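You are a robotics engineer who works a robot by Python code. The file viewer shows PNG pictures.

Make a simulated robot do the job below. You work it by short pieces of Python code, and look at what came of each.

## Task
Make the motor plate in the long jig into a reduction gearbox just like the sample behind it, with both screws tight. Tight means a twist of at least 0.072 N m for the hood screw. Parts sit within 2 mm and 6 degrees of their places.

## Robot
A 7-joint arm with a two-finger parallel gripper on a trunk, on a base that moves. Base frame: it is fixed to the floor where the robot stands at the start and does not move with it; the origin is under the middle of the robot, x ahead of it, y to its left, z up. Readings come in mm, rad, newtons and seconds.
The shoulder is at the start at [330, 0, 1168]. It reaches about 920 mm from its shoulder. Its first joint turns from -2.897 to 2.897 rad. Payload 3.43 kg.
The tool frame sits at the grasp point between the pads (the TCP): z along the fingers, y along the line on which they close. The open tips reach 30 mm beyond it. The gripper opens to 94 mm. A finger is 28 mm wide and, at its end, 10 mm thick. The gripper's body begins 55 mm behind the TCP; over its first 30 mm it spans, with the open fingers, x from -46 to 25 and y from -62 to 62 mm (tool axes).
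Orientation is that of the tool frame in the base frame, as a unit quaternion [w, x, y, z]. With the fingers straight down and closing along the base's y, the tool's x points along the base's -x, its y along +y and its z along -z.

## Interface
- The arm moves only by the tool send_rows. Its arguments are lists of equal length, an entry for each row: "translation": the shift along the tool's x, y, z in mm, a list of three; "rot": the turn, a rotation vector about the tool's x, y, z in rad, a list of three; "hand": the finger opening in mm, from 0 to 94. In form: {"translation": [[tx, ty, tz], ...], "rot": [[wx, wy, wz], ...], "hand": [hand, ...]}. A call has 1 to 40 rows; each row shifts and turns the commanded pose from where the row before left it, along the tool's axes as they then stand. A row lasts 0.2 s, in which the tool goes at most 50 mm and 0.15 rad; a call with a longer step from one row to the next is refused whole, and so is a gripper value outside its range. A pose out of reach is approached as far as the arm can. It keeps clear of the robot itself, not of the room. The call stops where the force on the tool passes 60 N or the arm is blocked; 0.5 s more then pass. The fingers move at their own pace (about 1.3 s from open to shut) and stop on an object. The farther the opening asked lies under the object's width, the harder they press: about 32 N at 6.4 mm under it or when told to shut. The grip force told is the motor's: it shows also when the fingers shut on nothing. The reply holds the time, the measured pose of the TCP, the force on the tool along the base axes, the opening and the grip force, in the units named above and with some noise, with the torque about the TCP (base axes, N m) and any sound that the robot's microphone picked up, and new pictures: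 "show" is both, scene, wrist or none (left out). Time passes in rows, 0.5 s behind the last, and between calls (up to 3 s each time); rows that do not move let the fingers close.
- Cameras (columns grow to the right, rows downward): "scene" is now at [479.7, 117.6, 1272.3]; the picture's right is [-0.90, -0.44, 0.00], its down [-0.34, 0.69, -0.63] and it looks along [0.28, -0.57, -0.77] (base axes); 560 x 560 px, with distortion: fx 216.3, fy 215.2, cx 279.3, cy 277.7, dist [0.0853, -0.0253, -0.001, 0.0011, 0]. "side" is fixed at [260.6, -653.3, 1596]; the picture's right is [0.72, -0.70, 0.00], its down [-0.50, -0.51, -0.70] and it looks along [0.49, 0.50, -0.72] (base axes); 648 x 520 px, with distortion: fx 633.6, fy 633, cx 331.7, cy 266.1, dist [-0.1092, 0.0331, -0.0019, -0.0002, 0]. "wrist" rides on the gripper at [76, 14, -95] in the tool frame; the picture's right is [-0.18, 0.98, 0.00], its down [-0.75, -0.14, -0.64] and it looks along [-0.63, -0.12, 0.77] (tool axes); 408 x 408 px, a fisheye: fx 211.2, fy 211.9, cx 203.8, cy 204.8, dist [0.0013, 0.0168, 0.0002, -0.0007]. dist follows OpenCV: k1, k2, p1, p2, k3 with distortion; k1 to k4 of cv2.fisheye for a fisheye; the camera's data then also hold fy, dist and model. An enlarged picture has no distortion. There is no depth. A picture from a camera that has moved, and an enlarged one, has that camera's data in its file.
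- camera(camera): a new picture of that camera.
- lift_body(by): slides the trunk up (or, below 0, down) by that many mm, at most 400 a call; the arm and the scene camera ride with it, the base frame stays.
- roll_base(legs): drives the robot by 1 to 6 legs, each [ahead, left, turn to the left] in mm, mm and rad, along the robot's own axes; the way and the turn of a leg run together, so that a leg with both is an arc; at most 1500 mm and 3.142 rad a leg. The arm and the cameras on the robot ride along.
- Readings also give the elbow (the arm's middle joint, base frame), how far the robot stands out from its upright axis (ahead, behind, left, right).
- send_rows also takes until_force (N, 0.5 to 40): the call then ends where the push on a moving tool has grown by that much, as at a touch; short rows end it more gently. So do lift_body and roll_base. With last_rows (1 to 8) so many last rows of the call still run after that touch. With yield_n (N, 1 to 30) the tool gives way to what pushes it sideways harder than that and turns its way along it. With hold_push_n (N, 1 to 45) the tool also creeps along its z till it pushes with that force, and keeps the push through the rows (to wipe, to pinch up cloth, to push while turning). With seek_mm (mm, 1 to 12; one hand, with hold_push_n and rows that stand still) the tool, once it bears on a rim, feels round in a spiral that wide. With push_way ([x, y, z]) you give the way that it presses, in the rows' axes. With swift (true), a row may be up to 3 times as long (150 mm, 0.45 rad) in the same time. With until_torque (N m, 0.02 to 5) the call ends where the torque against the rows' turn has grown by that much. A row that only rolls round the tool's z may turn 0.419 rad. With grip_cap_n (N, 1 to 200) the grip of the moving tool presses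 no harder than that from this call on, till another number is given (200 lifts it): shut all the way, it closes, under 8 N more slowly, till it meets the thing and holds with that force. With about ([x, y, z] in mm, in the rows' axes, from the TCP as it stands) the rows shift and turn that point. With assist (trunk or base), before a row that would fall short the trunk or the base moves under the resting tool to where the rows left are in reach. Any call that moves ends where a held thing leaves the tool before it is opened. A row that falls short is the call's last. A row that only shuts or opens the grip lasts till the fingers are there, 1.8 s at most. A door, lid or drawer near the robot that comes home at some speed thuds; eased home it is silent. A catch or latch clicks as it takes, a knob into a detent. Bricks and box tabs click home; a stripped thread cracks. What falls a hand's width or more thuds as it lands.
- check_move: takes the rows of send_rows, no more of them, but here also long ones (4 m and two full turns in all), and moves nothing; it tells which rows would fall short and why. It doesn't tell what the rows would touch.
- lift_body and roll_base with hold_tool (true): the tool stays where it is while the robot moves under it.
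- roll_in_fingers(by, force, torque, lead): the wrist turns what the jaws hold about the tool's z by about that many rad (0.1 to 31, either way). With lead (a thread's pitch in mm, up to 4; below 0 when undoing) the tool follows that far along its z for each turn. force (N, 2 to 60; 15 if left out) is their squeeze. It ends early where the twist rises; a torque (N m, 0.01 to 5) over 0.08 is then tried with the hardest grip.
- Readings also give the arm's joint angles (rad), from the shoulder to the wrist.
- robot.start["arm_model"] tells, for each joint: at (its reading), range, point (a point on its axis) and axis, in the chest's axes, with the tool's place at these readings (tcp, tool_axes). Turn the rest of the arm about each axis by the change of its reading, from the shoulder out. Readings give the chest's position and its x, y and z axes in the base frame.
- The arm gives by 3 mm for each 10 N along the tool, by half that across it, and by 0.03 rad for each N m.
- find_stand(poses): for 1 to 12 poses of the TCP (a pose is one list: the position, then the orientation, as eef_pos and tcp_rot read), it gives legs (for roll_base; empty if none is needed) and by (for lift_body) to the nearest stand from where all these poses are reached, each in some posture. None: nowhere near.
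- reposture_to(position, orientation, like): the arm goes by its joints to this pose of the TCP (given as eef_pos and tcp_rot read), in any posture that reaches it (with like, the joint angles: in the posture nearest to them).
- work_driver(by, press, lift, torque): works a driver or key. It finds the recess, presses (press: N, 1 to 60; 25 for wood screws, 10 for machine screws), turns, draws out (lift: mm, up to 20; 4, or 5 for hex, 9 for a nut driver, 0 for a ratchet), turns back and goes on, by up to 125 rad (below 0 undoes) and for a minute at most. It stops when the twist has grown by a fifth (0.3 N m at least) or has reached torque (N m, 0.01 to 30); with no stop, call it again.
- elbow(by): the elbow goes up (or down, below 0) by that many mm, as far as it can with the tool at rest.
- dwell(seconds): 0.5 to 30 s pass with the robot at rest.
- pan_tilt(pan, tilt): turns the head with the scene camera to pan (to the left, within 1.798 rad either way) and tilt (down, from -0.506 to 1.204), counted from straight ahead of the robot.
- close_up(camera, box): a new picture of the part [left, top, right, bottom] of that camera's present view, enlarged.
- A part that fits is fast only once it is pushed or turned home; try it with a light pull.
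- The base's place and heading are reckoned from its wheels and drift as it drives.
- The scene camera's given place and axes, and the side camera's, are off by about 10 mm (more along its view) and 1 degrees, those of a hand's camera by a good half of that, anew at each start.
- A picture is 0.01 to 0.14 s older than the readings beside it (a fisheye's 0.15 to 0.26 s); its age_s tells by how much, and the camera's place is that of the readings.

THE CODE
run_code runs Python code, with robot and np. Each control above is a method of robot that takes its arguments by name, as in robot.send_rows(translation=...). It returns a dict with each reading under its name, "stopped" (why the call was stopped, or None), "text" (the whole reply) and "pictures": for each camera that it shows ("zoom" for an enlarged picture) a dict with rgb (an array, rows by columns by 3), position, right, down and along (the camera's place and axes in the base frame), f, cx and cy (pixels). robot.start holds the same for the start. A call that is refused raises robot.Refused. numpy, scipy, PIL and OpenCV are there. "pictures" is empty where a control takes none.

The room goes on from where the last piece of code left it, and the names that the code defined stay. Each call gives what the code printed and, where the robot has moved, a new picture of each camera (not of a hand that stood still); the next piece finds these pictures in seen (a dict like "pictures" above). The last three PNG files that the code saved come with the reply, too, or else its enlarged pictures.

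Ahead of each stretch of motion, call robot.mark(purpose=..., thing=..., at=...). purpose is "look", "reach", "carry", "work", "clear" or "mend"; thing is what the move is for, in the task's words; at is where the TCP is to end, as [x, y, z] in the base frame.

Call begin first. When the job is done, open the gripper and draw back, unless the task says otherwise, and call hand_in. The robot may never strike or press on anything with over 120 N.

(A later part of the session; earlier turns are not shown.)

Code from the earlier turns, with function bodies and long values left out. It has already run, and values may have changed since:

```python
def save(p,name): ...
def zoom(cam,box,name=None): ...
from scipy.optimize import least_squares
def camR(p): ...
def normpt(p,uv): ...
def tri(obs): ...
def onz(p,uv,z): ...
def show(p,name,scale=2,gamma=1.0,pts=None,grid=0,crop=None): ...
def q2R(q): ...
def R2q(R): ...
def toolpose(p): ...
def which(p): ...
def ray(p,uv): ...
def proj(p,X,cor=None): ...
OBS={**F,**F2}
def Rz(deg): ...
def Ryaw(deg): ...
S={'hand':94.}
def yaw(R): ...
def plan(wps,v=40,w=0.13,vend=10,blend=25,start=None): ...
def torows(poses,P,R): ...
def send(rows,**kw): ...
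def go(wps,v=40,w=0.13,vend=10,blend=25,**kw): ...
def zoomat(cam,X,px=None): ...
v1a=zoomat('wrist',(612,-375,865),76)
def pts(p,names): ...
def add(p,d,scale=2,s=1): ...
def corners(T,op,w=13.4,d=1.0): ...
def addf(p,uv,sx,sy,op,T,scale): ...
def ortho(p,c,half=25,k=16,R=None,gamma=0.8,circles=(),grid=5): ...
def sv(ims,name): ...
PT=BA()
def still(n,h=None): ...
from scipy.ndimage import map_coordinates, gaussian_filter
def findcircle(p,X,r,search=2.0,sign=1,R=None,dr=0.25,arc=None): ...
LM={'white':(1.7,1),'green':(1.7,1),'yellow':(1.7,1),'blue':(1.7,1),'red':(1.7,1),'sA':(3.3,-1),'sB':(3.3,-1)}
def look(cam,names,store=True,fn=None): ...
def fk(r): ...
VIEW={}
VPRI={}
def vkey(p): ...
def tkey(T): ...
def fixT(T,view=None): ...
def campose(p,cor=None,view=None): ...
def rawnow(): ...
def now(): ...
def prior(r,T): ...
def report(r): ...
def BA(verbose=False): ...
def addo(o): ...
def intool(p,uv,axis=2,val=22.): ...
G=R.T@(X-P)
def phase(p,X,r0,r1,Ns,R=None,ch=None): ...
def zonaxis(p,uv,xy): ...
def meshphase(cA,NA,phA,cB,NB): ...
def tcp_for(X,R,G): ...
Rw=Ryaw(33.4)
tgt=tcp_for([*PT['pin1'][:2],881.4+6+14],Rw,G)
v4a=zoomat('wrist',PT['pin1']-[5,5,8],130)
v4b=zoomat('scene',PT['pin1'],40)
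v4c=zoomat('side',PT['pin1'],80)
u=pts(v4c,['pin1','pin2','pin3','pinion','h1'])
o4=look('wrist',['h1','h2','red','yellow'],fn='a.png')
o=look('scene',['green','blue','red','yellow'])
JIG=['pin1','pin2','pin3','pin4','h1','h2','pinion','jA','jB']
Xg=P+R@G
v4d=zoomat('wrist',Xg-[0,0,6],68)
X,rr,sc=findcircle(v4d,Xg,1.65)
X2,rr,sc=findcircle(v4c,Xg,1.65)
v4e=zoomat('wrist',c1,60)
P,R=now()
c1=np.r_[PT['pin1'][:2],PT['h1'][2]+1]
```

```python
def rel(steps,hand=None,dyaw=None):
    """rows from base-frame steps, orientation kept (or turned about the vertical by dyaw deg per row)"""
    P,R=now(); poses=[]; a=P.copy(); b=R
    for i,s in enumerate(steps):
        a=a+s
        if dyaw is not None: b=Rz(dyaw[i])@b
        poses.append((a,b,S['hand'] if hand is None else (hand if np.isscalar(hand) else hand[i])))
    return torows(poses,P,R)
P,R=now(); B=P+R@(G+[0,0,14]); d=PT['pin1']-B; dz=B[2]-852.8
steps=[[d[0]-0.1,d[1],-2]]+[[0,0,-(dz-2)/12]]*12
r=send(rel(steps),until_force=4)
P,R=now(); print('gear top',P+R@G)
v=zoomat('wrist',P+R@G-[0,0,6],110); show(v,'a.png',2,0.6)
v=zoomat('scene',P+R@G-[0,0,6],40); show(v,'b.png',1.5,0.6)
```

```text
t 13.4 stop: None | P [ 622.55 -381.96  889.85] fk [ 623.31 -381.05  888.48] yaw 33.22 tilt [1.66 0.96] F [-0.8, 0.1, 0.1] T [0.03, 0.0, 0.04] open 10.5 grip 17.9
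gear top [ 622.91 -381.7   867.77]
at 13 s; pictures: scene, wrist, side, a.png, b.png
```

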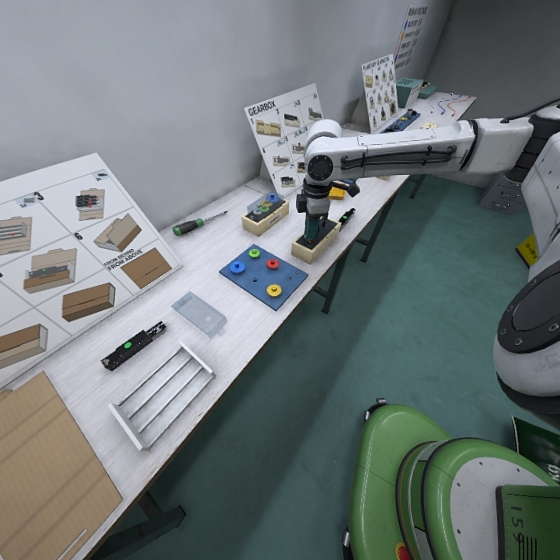

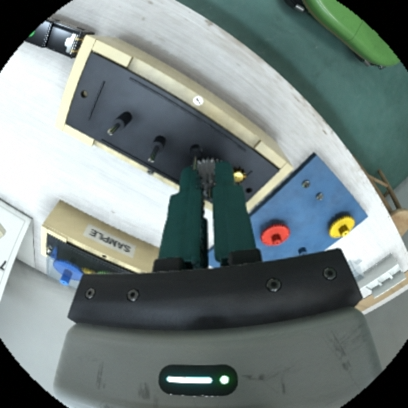

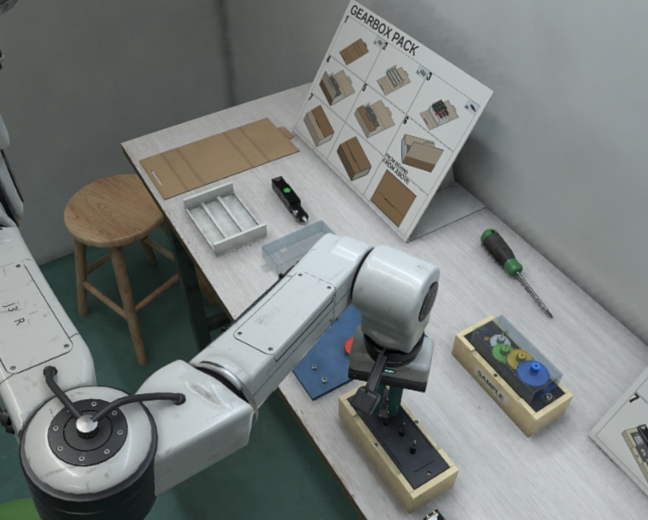

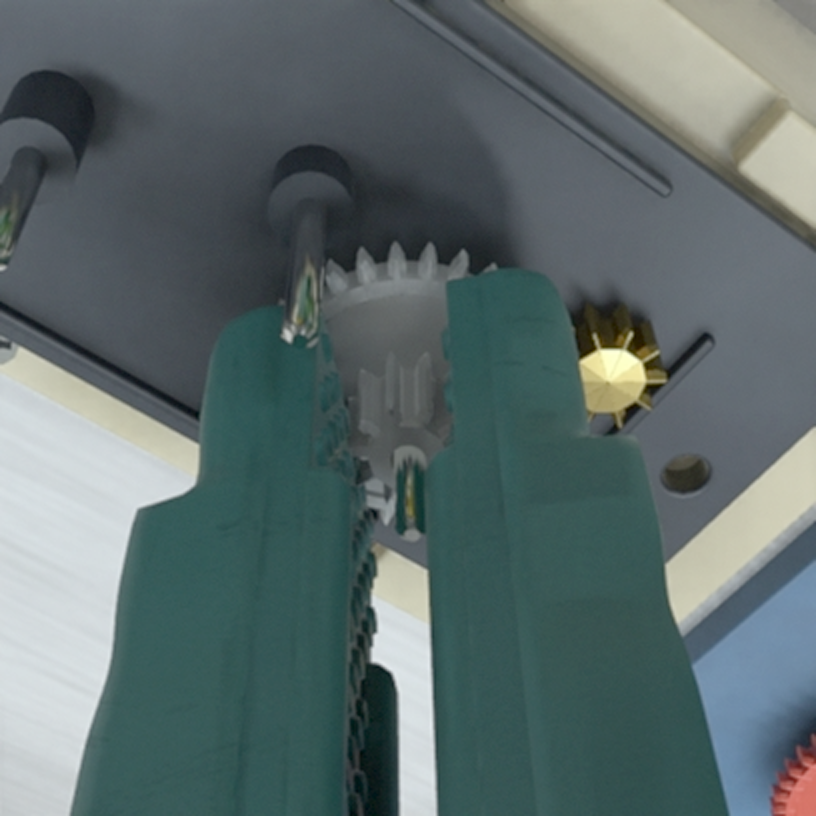

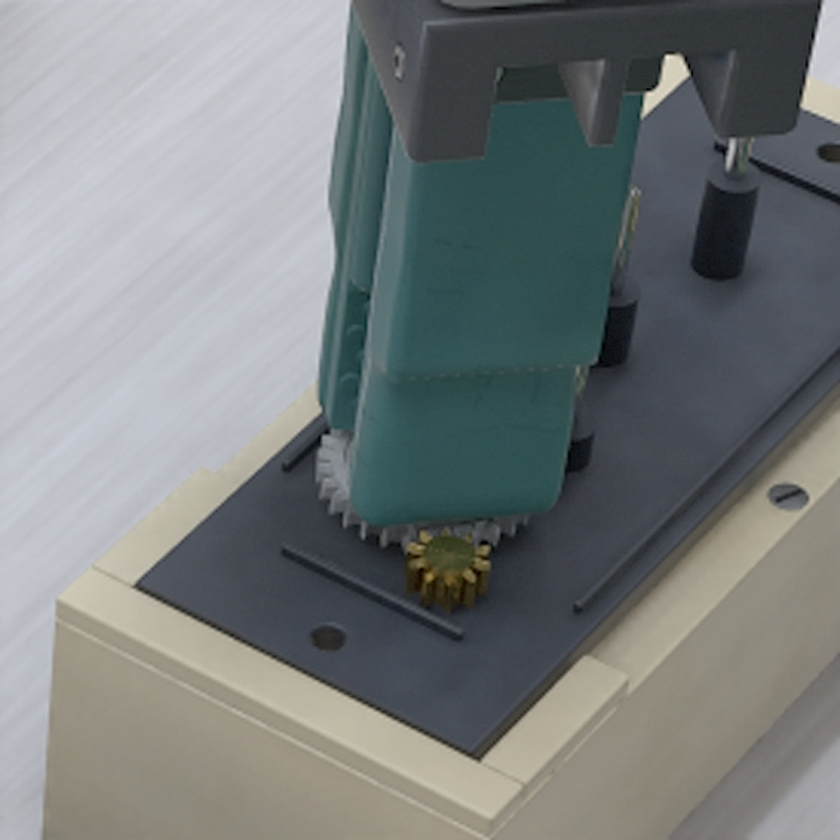

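```python
P,R=now()
robot.mark(purpose='clear',thing='white gear',at=(P+[0,0,35]).round(1).tolist())
r=send(still(1,18))
Rg=Ryaw(24); Gn=np.array([-2.5,0,23]); tg=tcp_for(PT['green'],Rg,Gn)
robot.mark(purpose='reach',thing='green gear',at=tg.round(1).tolist())
P,R=now()
r=go([(P+[0,0,44],None,18),((720,-305,915),Rg,24),(tg+[0,0,35],Rg,24),(tg+[0,0,16],Rg,24)],v=36,vend=6,blend=16)
def localize(o,verbose=True):
    k=vkey(o[0][1])
    def res(x):
        VIEW[k]=x; out=list((x-VPRI[k])/[.6,.6,.6,1.5,1.5,5])
        for n,p,uv in o:
            X=PT[n] if isinstance(n,str) else n
            d=np.linalg.norm(X-p['position'])/p['f']; out+=list((proj(p,X)-uv)*d/0.15)
        return out
    s=least_squares(res,VPRI[k].copy(),loss='soft_l1',f_scale=2); VIEW[k]=s.x
    if verbose: print('view shift',s.x-VPRI[k],'res mm',np.array(res(s.x)[6:])*0.15)
o5=look('wrist',['green','red','yellow'],fn='a.png'); localize(o5)
P,R=now(); print('gear in tool',R.T@(PT['green']-P))
W=np.r_[PT['pin1'][:2],866.35]
va=zoomat('scene',W,40); vb=zoomat('side',W,70); show(va,'b.png',1.5,0.7,pts=[proj(va,W)]); show(vb,'c.png',1.5,0.7,pts=[proj(vb,W)])
```

```text
t 14.2 stop: None | P [ 622.68 -382.22  889.4 ] fk [ 623.15 -381.98  887.81] yaw 33.22 tilt [1.58 1.07] F [-0.6, -0.8, 0.4] T [0.02, 0.02, -0.02] open 18.5 grip 0.0
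    {'mean force': [-0.46, -0.04, 0.19]}
t 16.7 stop: None | P [ 756.76 -281.36  869.23] fk [ 756.67 -280.67  868.04] yaw 24.14 tilt [-0.88 -1.5 ] F [0.6, -0.9, -1.0] T [0.0, -0.04, 0.03] open 24.4 grip 0.0
wrist green d [-1.17 -1.04] r 1.59 sc 1.03
wrist red d [ 0.83 -1.29] r 1.59 sc 1.22
wrist yellow d [-1.61 -0.12] r 1.70 sc 0.25
view shift [ -0.56   0.82  -1.42  -3.03  -4.59 -13.47] res mm [-0.03  2.17  0.45 -0.67 -0.13 -0.01]
gear in tool [-1.29 -0.31 37.52]
at 17 s; pictures: scene, wrist, side, a.png, b.png, c.png
```

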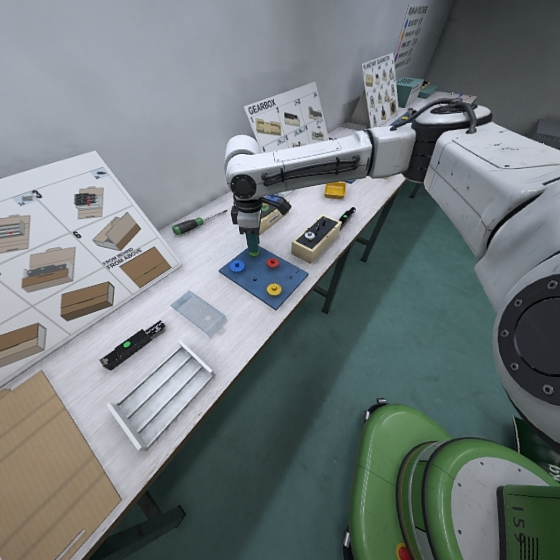

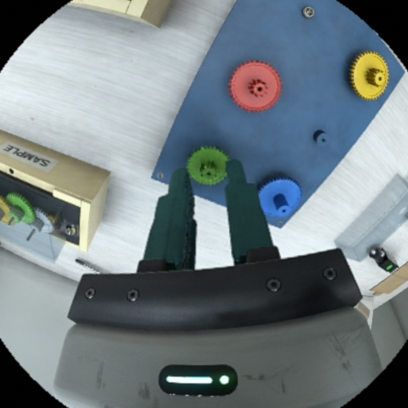

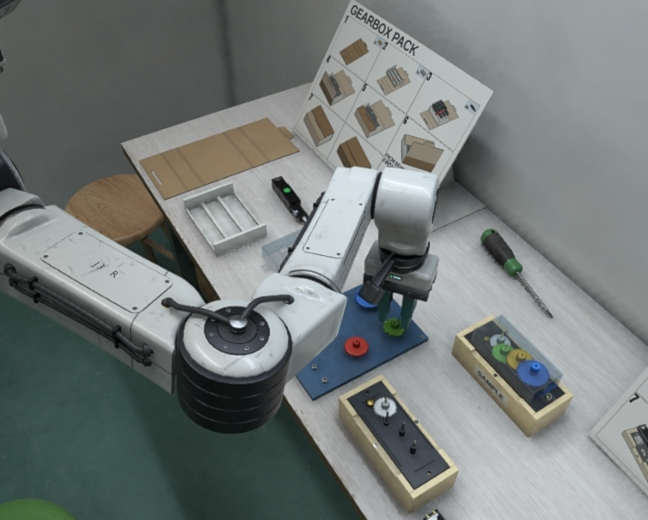

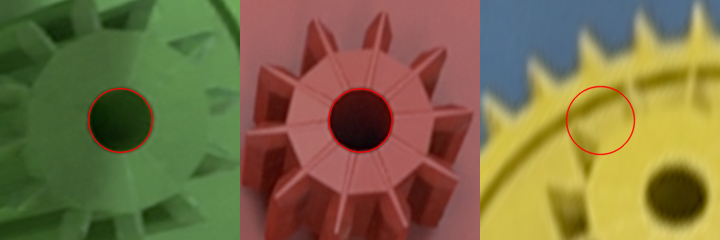

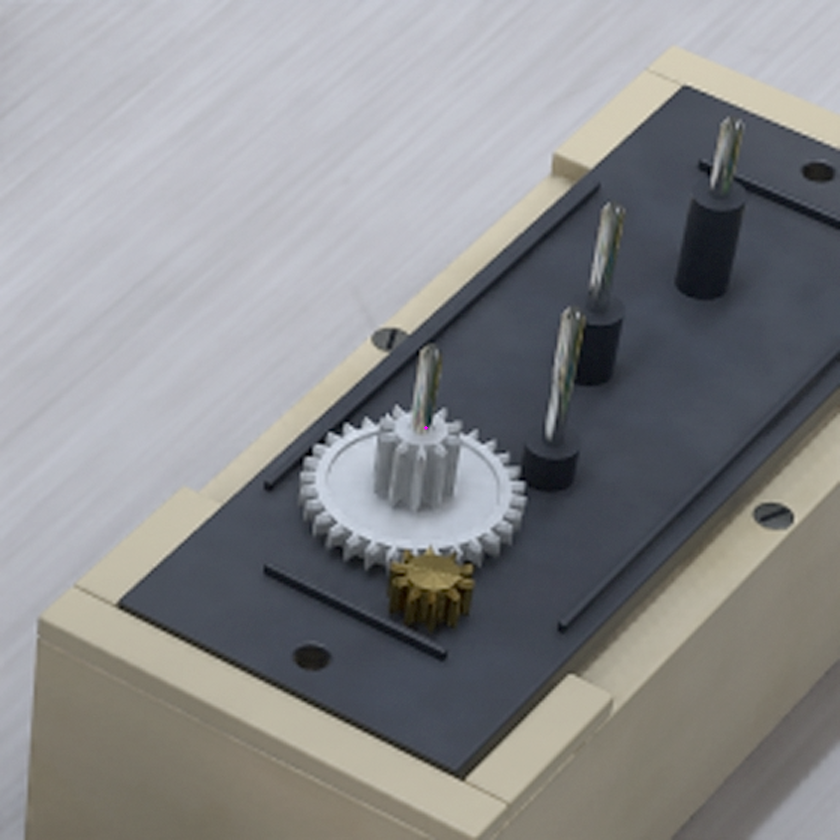

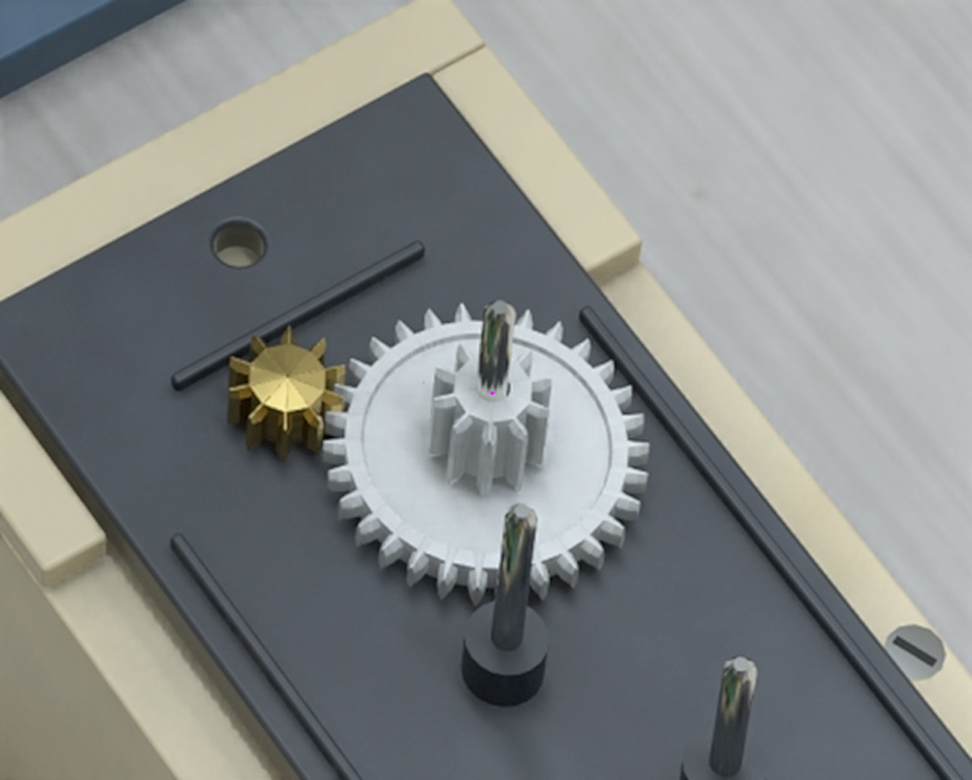

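```python
def look(cam,names,fn=None,search=2.0):
    ims=[];out=[]
    for n in names:
        p=zoomat(cam,PT[n],{'wrist':60,'scene':45,'side':70}[cam]); X,rr,sc=findcircle(p,PT[n],LM[n][0],search,sign=LM[n][1])
        print(cam,n,'d',(X-PT[n])[:2],'r %.2f sc %.2f'%(rr,sc),p['age_s']); out.append((n,p,proj(p,X)))
        ims.append(ortho(p,X,6,20,circles=[rr],grid=0))
    if fn: sv(ims,fn)
    return out
def localize(o,sig=[.7,.7,.7,5,5,6]):
    k=vkey(o[0][1])
    def res(x):
        VIEW[k]=x; out=list((x-VPRI[k])/sig)
        for n,p,uv in o:
            X=PT[n] if isinstance(n,str) else n
            d=np.linalg.norm(X-p['position'])/p['f']; out+=list((proj(p,X)-uv)*d/0.15)
        return out
    s=least_squares(res,VPRI[k].copy(),loss='soft_l1',f_scale=2); VIEW[k]=s.x
    print('view shift',s.x-VPRI[k],'res mm',np.array(res(s.x)[6:])*0.15)
k=tkey(rawnow()); VIEW[k]=VPRI[k].copy()
o5=look('wrist',['green','red','yellow','blue'],fn='a.png',search=5); localize(o5)
P,R=now(); print('gear in tool',R.T@(PT['green']-P), R[:2,2]*1000)
v=zoomat('side',P-[0,0,35],70); u=proj(v,corners((P,R),24.4,13.4,0.8)); print(u*1.5+.25,proj(v,PT['green'])*1.5+.25); show(v,'b.png',1.5,0.6,pts=list(u)+[proj(v,PT['green'])])
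v5s=v
print(S['r']['text'])
```

```text
wrist green d [-1.17 -1.04] r 1.59 sc 1.03 0.215
wrist red d [ 0.84 -1.29] r 1.59 sc 1.22 0.215
wrist yellow d [ 2.19 -3.88] r 1.44 sc 1.04 0.215
wrist blue d [-1.78 -3.62] r 1.54 sc 1.13 0.215
view shift [-1.08  0.29  3.51  6.36 -2.05  1.74] res mm [-0.11  0.05 -0.07 -0.15  0.01  0.06  0.22  0.02]
gear in tool [-1.91 -0.44 42.46] [1.17 4.87]
[[574.99 487.99]
 [348.8  417.43]
 [648.25 311.18]
 [425.54 243.05]] [499.69 423.13]
time: 16.7
eef_pos: [758.2, -280.6, 868.7]
tcp_rot: [0.001, -0.208, 0.978, -0.001]
wrist_force: [0.6, -0.9, -1.0]
ft_torque: [0.0, -0.04, 0.03]
opening: 24.4
finger_force: 0.0
joint angles: [1.412, 1.477, -1.754, 1.925, 1.417, -1.433, 0.112]
elbow: [425.2, -359.7, 1125.1]
joints allow a turn about the tool's z of: [2.967, -3.142]
trunk travel left (down, up): [-363.0, 247.0]
robot x, y, heading: [-2.4, -3.6, -0.003]
stands out: [805.0, 450.0, 290.0, 430.0]
chest position: [330.2, 0.4, 1165.3]
chest axes: [[1.0, 0.0, -0.0002], [0.0, 1.0, 0.0001], [0.0002, -0.0001, 1.0]]
head pan, tilt: [-1.117, 0.883]
at 17 s; pictures: a.png, b.png
```

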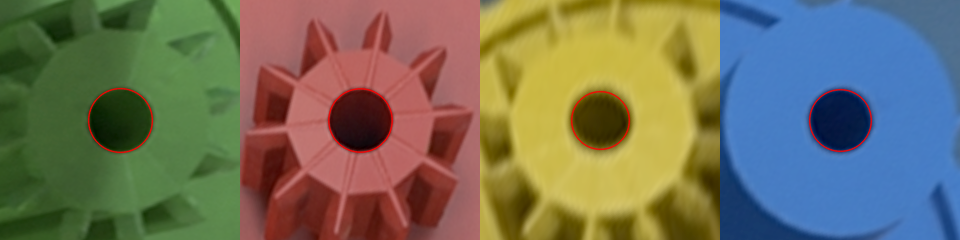

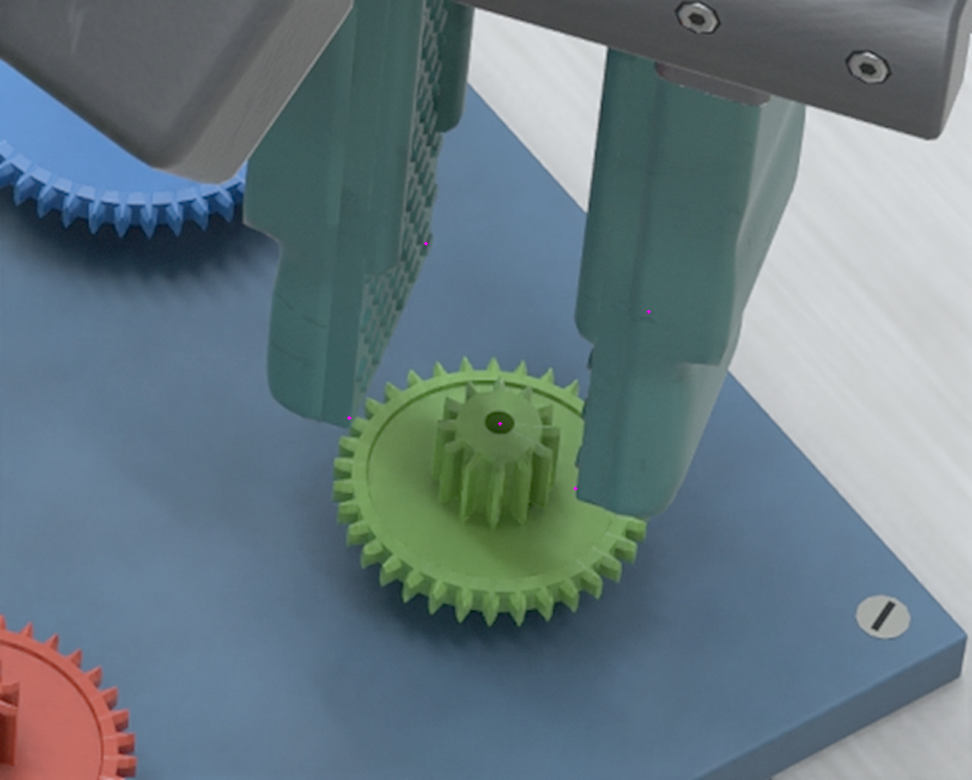

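```python
def cat(*rs): return {k:sum((r[k] for r in rs),[]) for k in ('translation','rot','hand')}
def go(wps,v=40,w=0.13,vend=8,blend=25,settle=2,**kw):
    rows=plan(wps,v,w,vend,blend); return send(cat(rows,still(settle,rows['hand'][-1])),**kw)
VIEW[k]=VPRI[k].copy()
print('white pinion',phase(vb,W-[0,0,.3],4.2,5.2,[10]),'green disc',phase(v5s,PT['green']-[0,0,10.3],16.2,17.2,[34],ch=[0,1,-1]))
r=go([(tg,Rg,None)],v=10,vend=5,settle=0)
r=send(still(1,0),grip_cap_n=20)
o5=look('wrist',['green','red','yellow','blue'],fn='a.png',search=3); localize(o5)
P,R=now(); G=intool(o5[0][1],o5[0][2],2,(R.T@(PT['green']-P))[2]); print('G',G,yaw(R))
v=zoomat('wrist',P+R@G-[0,0,8],80)
sv([ortho(v,P+R@G-[0,0,12],22,14,circles=[18],gamma=.6),ortho(vb,W-[0,0,.3],11,28,circles=[6],gamma=1.5)],'b.png')
```

```text
white pinion (10, np.float64(4.31), np.float64(9.8)) green disc (34, np.float64(-0.04), np.float64(7.9))
t 17.8 stop: None | P [ 754.89 -281.78  853.1 ] fk [ 754.95 -282.18  852.74] yaw 24.24 tilt [-0.67 -0.68] F [0.1, -1.1, -0.6] T [0.01, 0.03, -0.02] open 24.4 grip 0.0
t 19.2 stop: None | P [ 754.34 -282.65  853.76] fk [ 754.62 -283.24  853.52] yaw 23.80 tilt [-0.11 -0.5 ] F [-0.6, -0.1, 1.5] T [0.01, 0.06, 0.01] open 12.7 grip 19.3
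    {'mean force': [-0.27, 0.12, 0.32]}
wrist green d [ 0.51 -0.57] r 1.64 sc 0.84 0.223
wrist red d [ 0.03 -0.6 ] r 1.65 sc 1.20 0.223
wrist yellow d [-0.45 -0.25] r 1.52 sc 1.04 0.223
wrist blue d [ 0.41 -0.65] r 1.60 sc 1.12 0.223
view shift [-0.04  0.79 -0.72  2.77 -3.03 -1.65] res mm [-0.12 -0.07 -0.09 -0.02  0.01  0.07  0.32 -0.05]
G [-3.64  0.01 22.76] 23.706198365246774
at 19 s; pictures: scene, wrist, side, a.png, b.png
```

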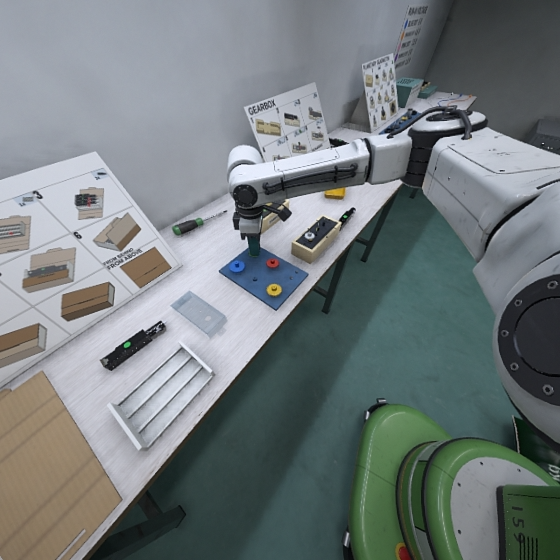

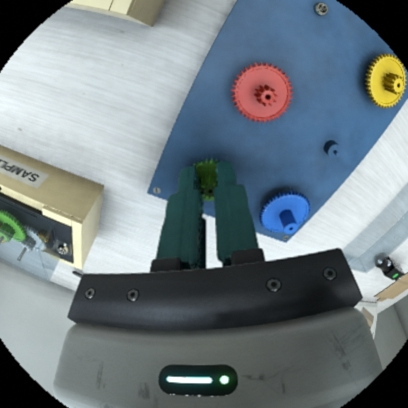

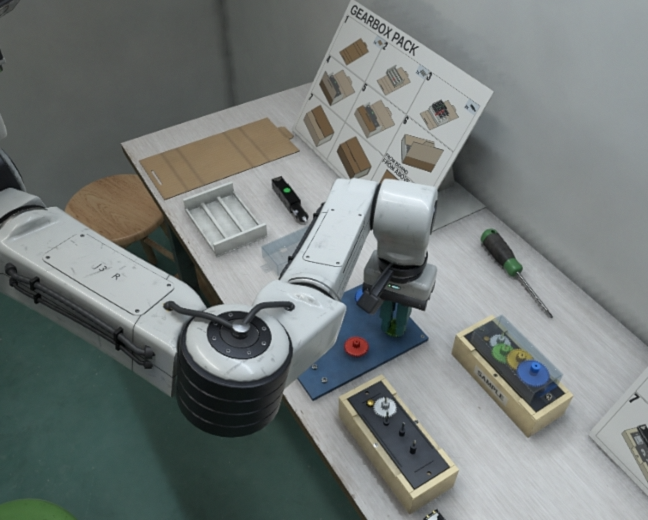

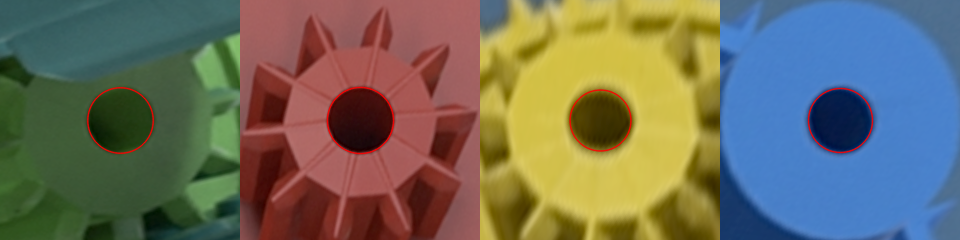

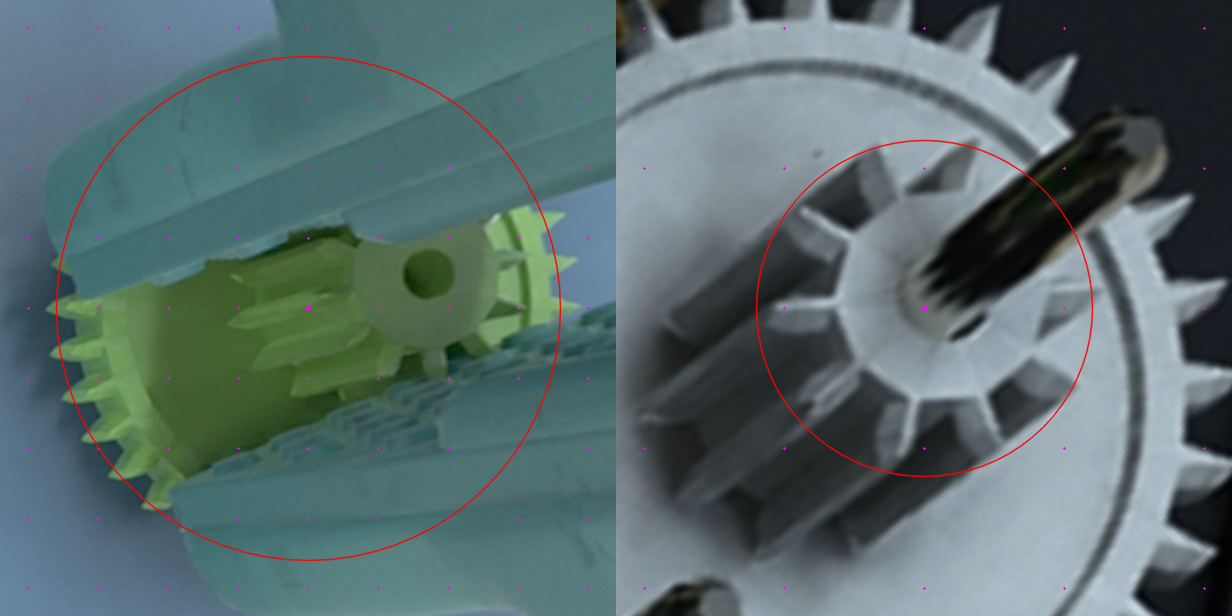

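```python
ph=meshphase(PT['pin1'],10,2.5,PT['pin2'],34); pitch=360/34; dy=(ph-0+pitch/2)%pitch-pitch/2; print(ph,dy)
if dy<-2: dy+=pitch
Rw=Ryaw(23.7+dy); tgt=tcp_for([*PT['pin2'][:2],880.5+5+14],Rw,G)
robot.mark(purpose='carry',thing='green gear',at=tcp_for([*PT['pin2'][:2],871.4],Rw,G).round(1).tolist())
P,R=now()
r=go([(P+[0,0,45],None,None),((722,-305,932),Rw,None),(tgt+[8,6,14],Rw,None),(tgt,Rw,None)],v=36,vend=6,blend=20)
def findring(p,X,r=2.68,search=2.5):
    k=20; im=ortho(p,X,r+search+1.5,k,None,1.0,grid=0).astype(float); n=im.shape[0]
    im=gaussian_filter(np.log(im[...,2]+10),1.5); th=np.linspace(0,2*np.pi,72,endpoint=False); c,s=np.cos(th),np.sin(th)
    def sc(x,y):
        f=lambda rr:map_coordinates(im,[n/2-(y+rr*s)*k,n/2+(x+rr*c)*k],order=1)
        d=f(r+0.45)-f(r-0.1); return np.mean(np.sign(d)*np.sqrt(np.abs(d)))
    g=np.arange(-search,search+.01,0.1); b=max((sc(x,y),x,y) for x in g for y in g)
    return np.array(X)+[b[1],b[2],0],r,b[0]
LM['jA']=(3.0,-1)
def look(cam,names,fn=None,search=2.0):
    ims=[];out=[]
    for n in names:
        p=zoomat(cam,PT[n],{'wrist':60,'scene':45,'side':70}[cam])
        if n in('h1','h2'): X,rr,sc=findring(p,PT[n],search=search)
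        elif n in('jA','jB'):
            q=dict(p); a=p['rgb'].astype(float); q['rgb']=np.repeat(np.clip(128+400*np.log((a[...,0]+20)/(a[...,2]+20)),0,255)[...,None],3,2).astype(np.uint8)
            X,rr,sc=findcircle(q,PT[n],3.0,search,sign=1)
        else: X,rr,sc=findcircle(p,PT[n],LM[n][0],search,sign=LM[n][1])
        print(cam,n,'d',(X-PT[n])[:2],'r %.2f sc %.2f'%(rr,sc)); out.append((n,p,proj(p,X)))
        ims.append(ortho(p,X,6,20,circles=[rr],grid=0))
    if fn: sv(ims,fn)
    return out
o6=look('wrist',['h2','jA','red','h1'],fn='a.png'); localize(o6[:3])
P,R=now(); print('gear bottom',P+R@(G+[0,0,14]),PT['pin2'],yaw(R),R[:2,2]*1000)
c=np.r_[PT['pin2'][:2],857.35]
v6a=zoomat('wrist',PT['pin3']-[0,0,8],130); u=pts(v6a,['pin3','pin4','pinion']); show(v6a,'b.png',2,0.6,pts=u+[proj(v6a,c)])
v6c=zoomat('side',PT['pin2'],80); u=pts(v6c,['pin3','pinion']); show(v6c,'c.png',1.5,0.6,pts=u+[proj(v6c,c),proj(v6c,P+R@G)])
```

```text
2.691292436901973 2.691292436901973
t 21.9 stop: None | P [ 605.97 -401.34  922.69] fk [ 606.2  -401.1   922.07] yaw 26.72 tilt [-0.39  3.72] F [0.1, -0.6, -0.4] T [0.02, -0.02, 0.0] open 12.7 grip 19.3
    {'mean force': [-0.19, -0.04, -0.01]}
wrist h2 d [1.1 0. ] r 2.68 sc 0.73
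wrist jA d [ 0.78 -0.62] r 2.94 sc 0.65
wrist red d [ 0.33 -0.75] r 1.50 sc 1.01
wrist h1 d [ 0.9 -0.4] r 2.68 sc 0.69
view shift [-0.77  0.24  0.95  1.35  5.3  -2.84] res mm [-0.07 -0.1   0.05  0.15  0.04 -0.02]
gear bottom [ 608.24 -399.27  886.87] [ 608.2  -398.65  879.04] 26.56042390006757 [-5.68  5.09]
{'pin3': [435.3, 481.8], 'pin4': [242.1, 371.1], 'pinion': [809.1, 519.0]}
{'pin3': [904.6, 698.1], 'pinion': [386.7, 357.9]}
at 22 s; pictures: scene, wrist, side, a.png, b.png, c.png
```

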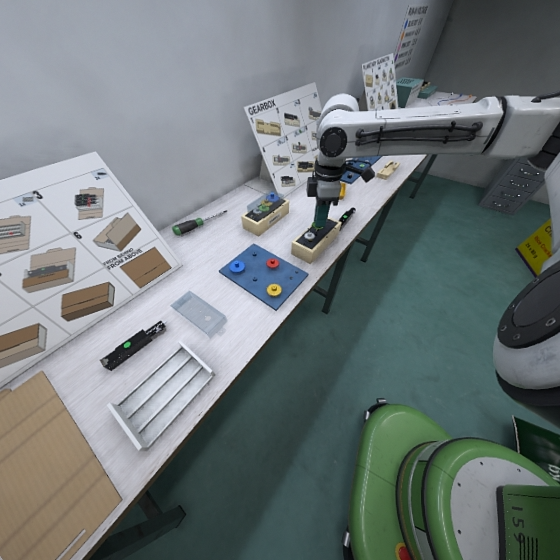

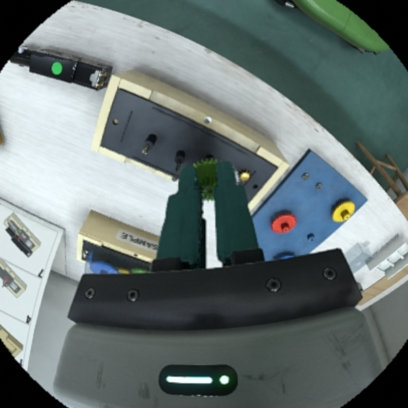

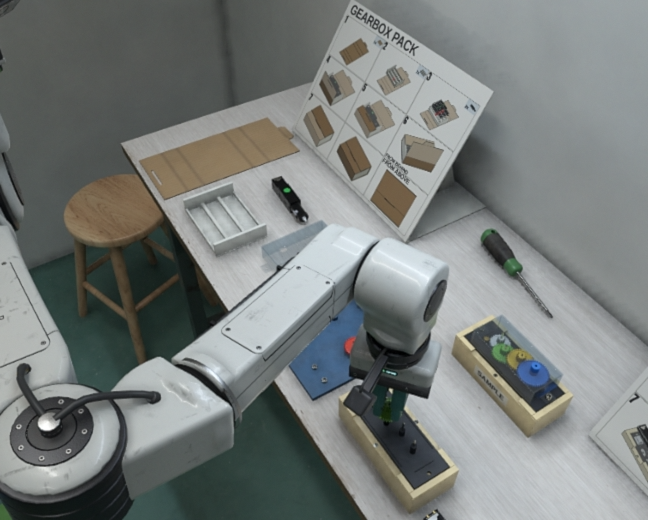

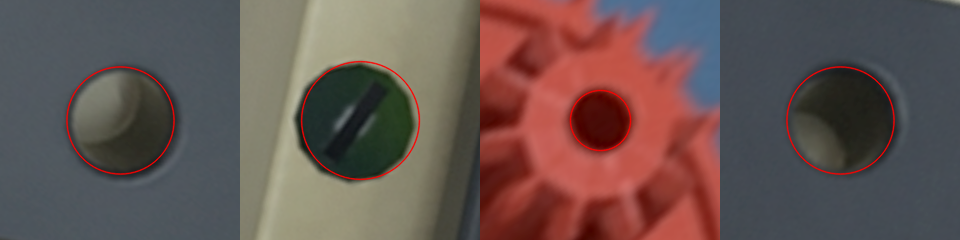

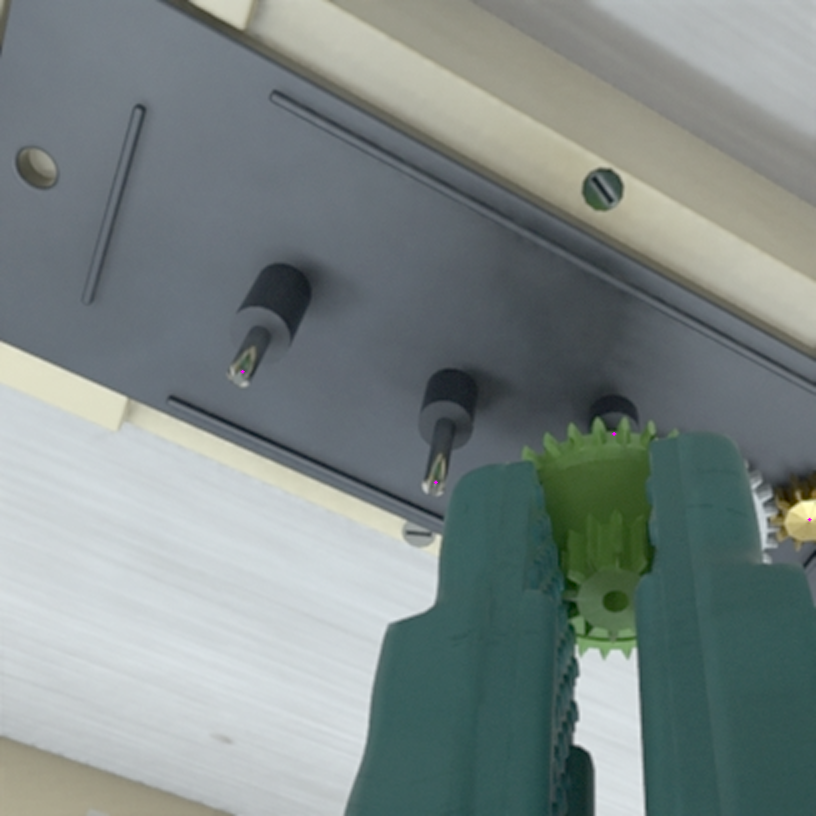

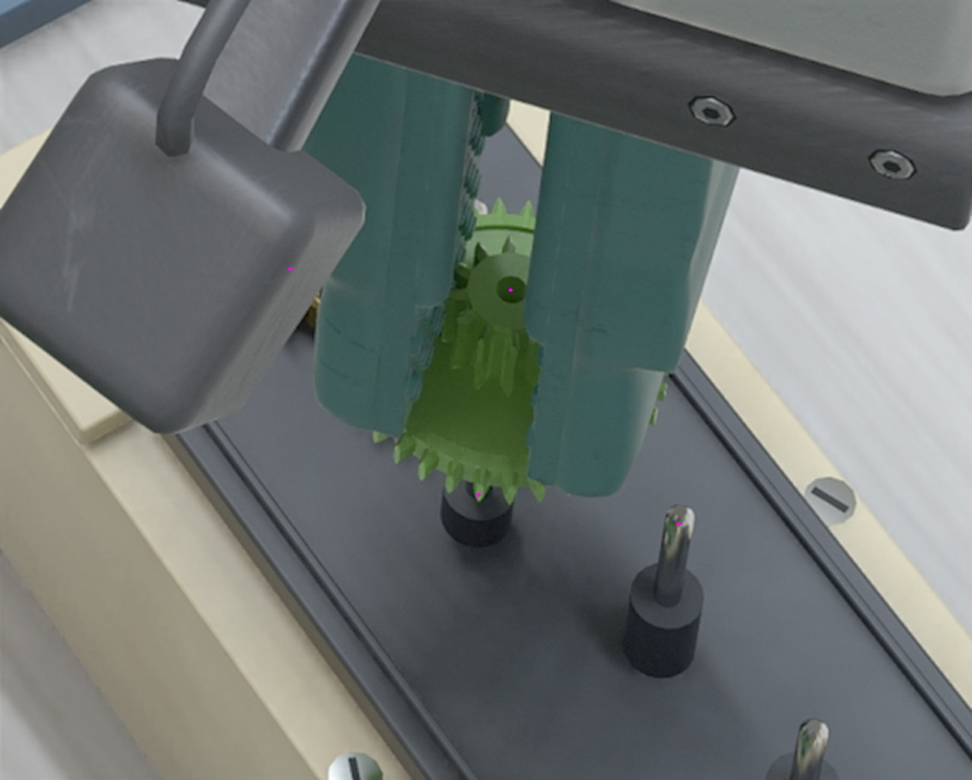

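```python
px=lambda uv,s=2:(np.array(uv)+0.5)/s-0.5
localize([o6[0],o6[3],('pin3',v6a,px((433.5,485))),('pin4',v6a,px((239,375)))],sig=[.7,.7,.7,3,3,6])
def lower(pin,seat,h=14,n=10):
    P,R=now(); B=P+R@(G+[0,0,h]); d=PT[pin]-B; dz=B[2]-seat; print('offset',d[:2],dz)
    steps=[[d[0],d[1],-1.5]]+[[0,0,-(dz-1.5)/n]]*n
    r=send(rel(steps),until_force=4)
    P,R=now(); print('gear bottom',P+R@(G+[0,0,h]))
    v=zoomat('wrist',P+R@G-[0,0,6],110); show(v,'a.png',1.5,0.6)
    v=zoomat('scene',P+R@G-[0,0,6],40); show(v,'b.png',1.2,0.6)
    return r
r=lower('pin2',857.5)
```

```text
view shift [-1.25  0.49  0.32 -2.36 -0.54 -2.42] res mm [-0.21  0.07 -0.01  0.06  0.07 -0.01  0.2  -0.14]
offset [0.22 0.5 ] 28.755980469230167
t 24.4 stop: None | P [ 605.42 -400.61  894.48] fk [ 606.3  -400.91  894.34] yaw 26.78 tilt [-0.46  5.24] F [0.1, -0.2, -0.1] T [-0.02, 0.03, 0.01] open 12.7 grip 18.8
gear bottom [ 608.65 -398.77  857.73]
at 24 s; pictures: scene, wrist, side, a.png, b.png
```

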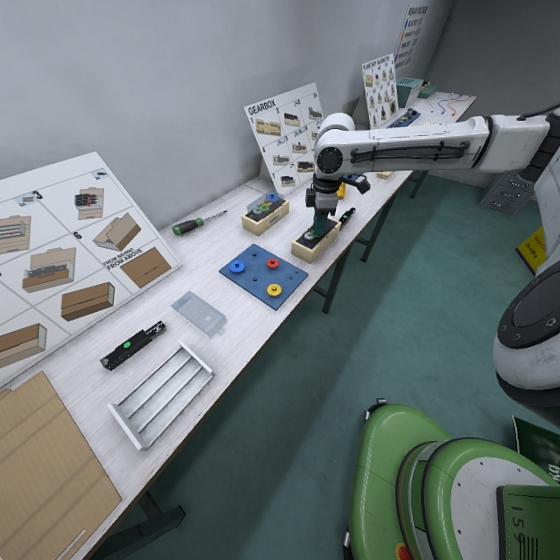

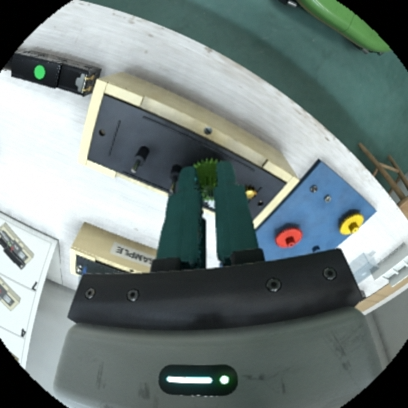

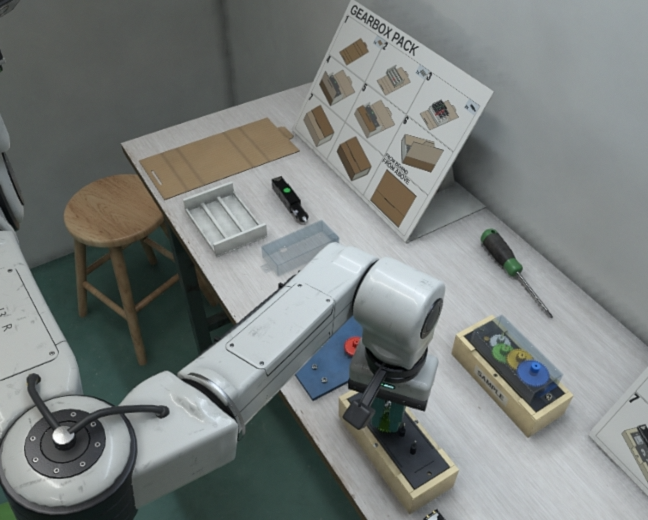

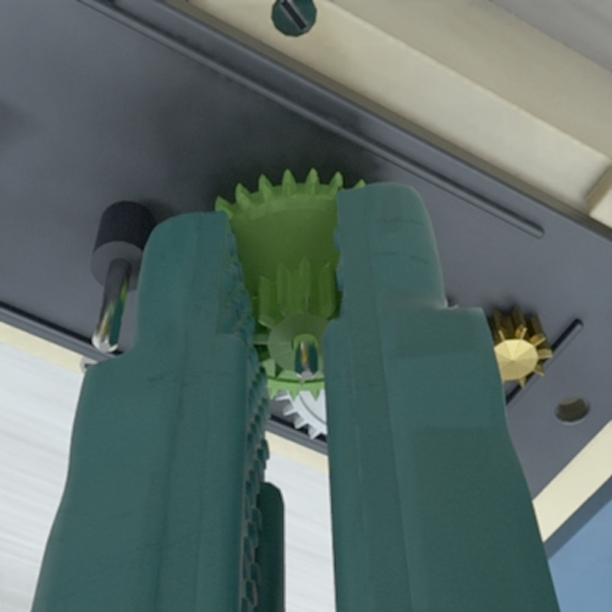

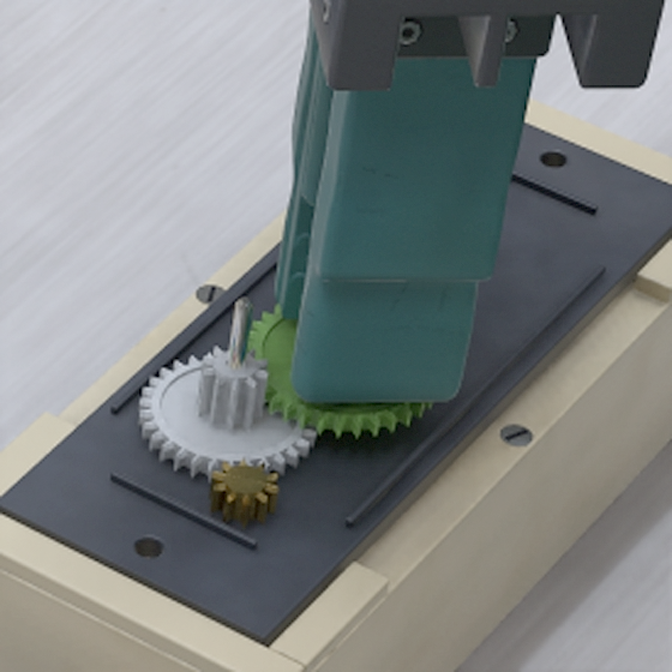

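```python
P,R=now()
robot.mark(purpose='clear',thing='green gear',at=(P+[0,0,35]).round(1).tolist())
r=send(still(1,18))
Rg=Ryaw(68.5); Gn=np.array([-2.5,0,23]); tg=tcp_for(PT['yellow']+[0,0,.3],Rg,Gn)
robot.mark(purpose='reach',thing='yellow gear',at=tg.round(1).tolist())
P,R=now()
r=go([(P+[0,0,42],None,18),((632,-240,922),Rg,26),(tg+[0,0,38],Rg,26),(tg,Rg,26)],v=36,vend=6,blend=16,settle=1)
o7=look('wrist',['yellow','red','blue'],fn='a.png',search=3); localize(o7)
P,R=now(); print('gear in tool',R.T@(PT['yellow']-P))
W=np.r_[PT['pin2'][:2],871.35]
va=zoomat('scene',W,40); vb=zoomat('side',W,70); show(va,'b.png',1.2,0.7,pts=[proj(va,W)]); show(vb,'c.png',1.2,0.7,pts=[proj(vb,W)])
```

```text
t 25.4 stop: None | P [ 605.4  -400.38  893.87] fk [ 606.64 -401.07  893.78] yaw 26.77 tilt [ 0.41 -0.16] F [0.4, -0.3, 0.1] T [0.04, 0.0, 0.02] open 18.3 grip 0.1
    {'mean force': [-0.72, 0.27, -0.12]}
t 28.7 stop: None | P [ 642.21 -184.46  854.04] fk [ 642.81 -185.33  853.97] yaw 68.37 tilt [ 0.77 -5.51] F [0.5, 0.1, -0.2] T [-0.01, -0.01, 0.01] open 26.5 grip 0.2
wrist yellow d [0.52 0.14] r 1.66 sc 0.90
wrist red d [ 0.93 -0.29] r 1.63 sc 1.17
wrist blue d [ 1.46 -0.22] r 1.57 sc 1.00
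view shift [-0.42  0.03 -0.43  3.94  1.29  2.56] res mm [-0.07  0.04  0.02 -0.09  0.05  0.05]
gear in tool [-2.64  0.64 23.64]
at 29 s; pictures: scene, wrist, side, a.png, b.png, c.png
```

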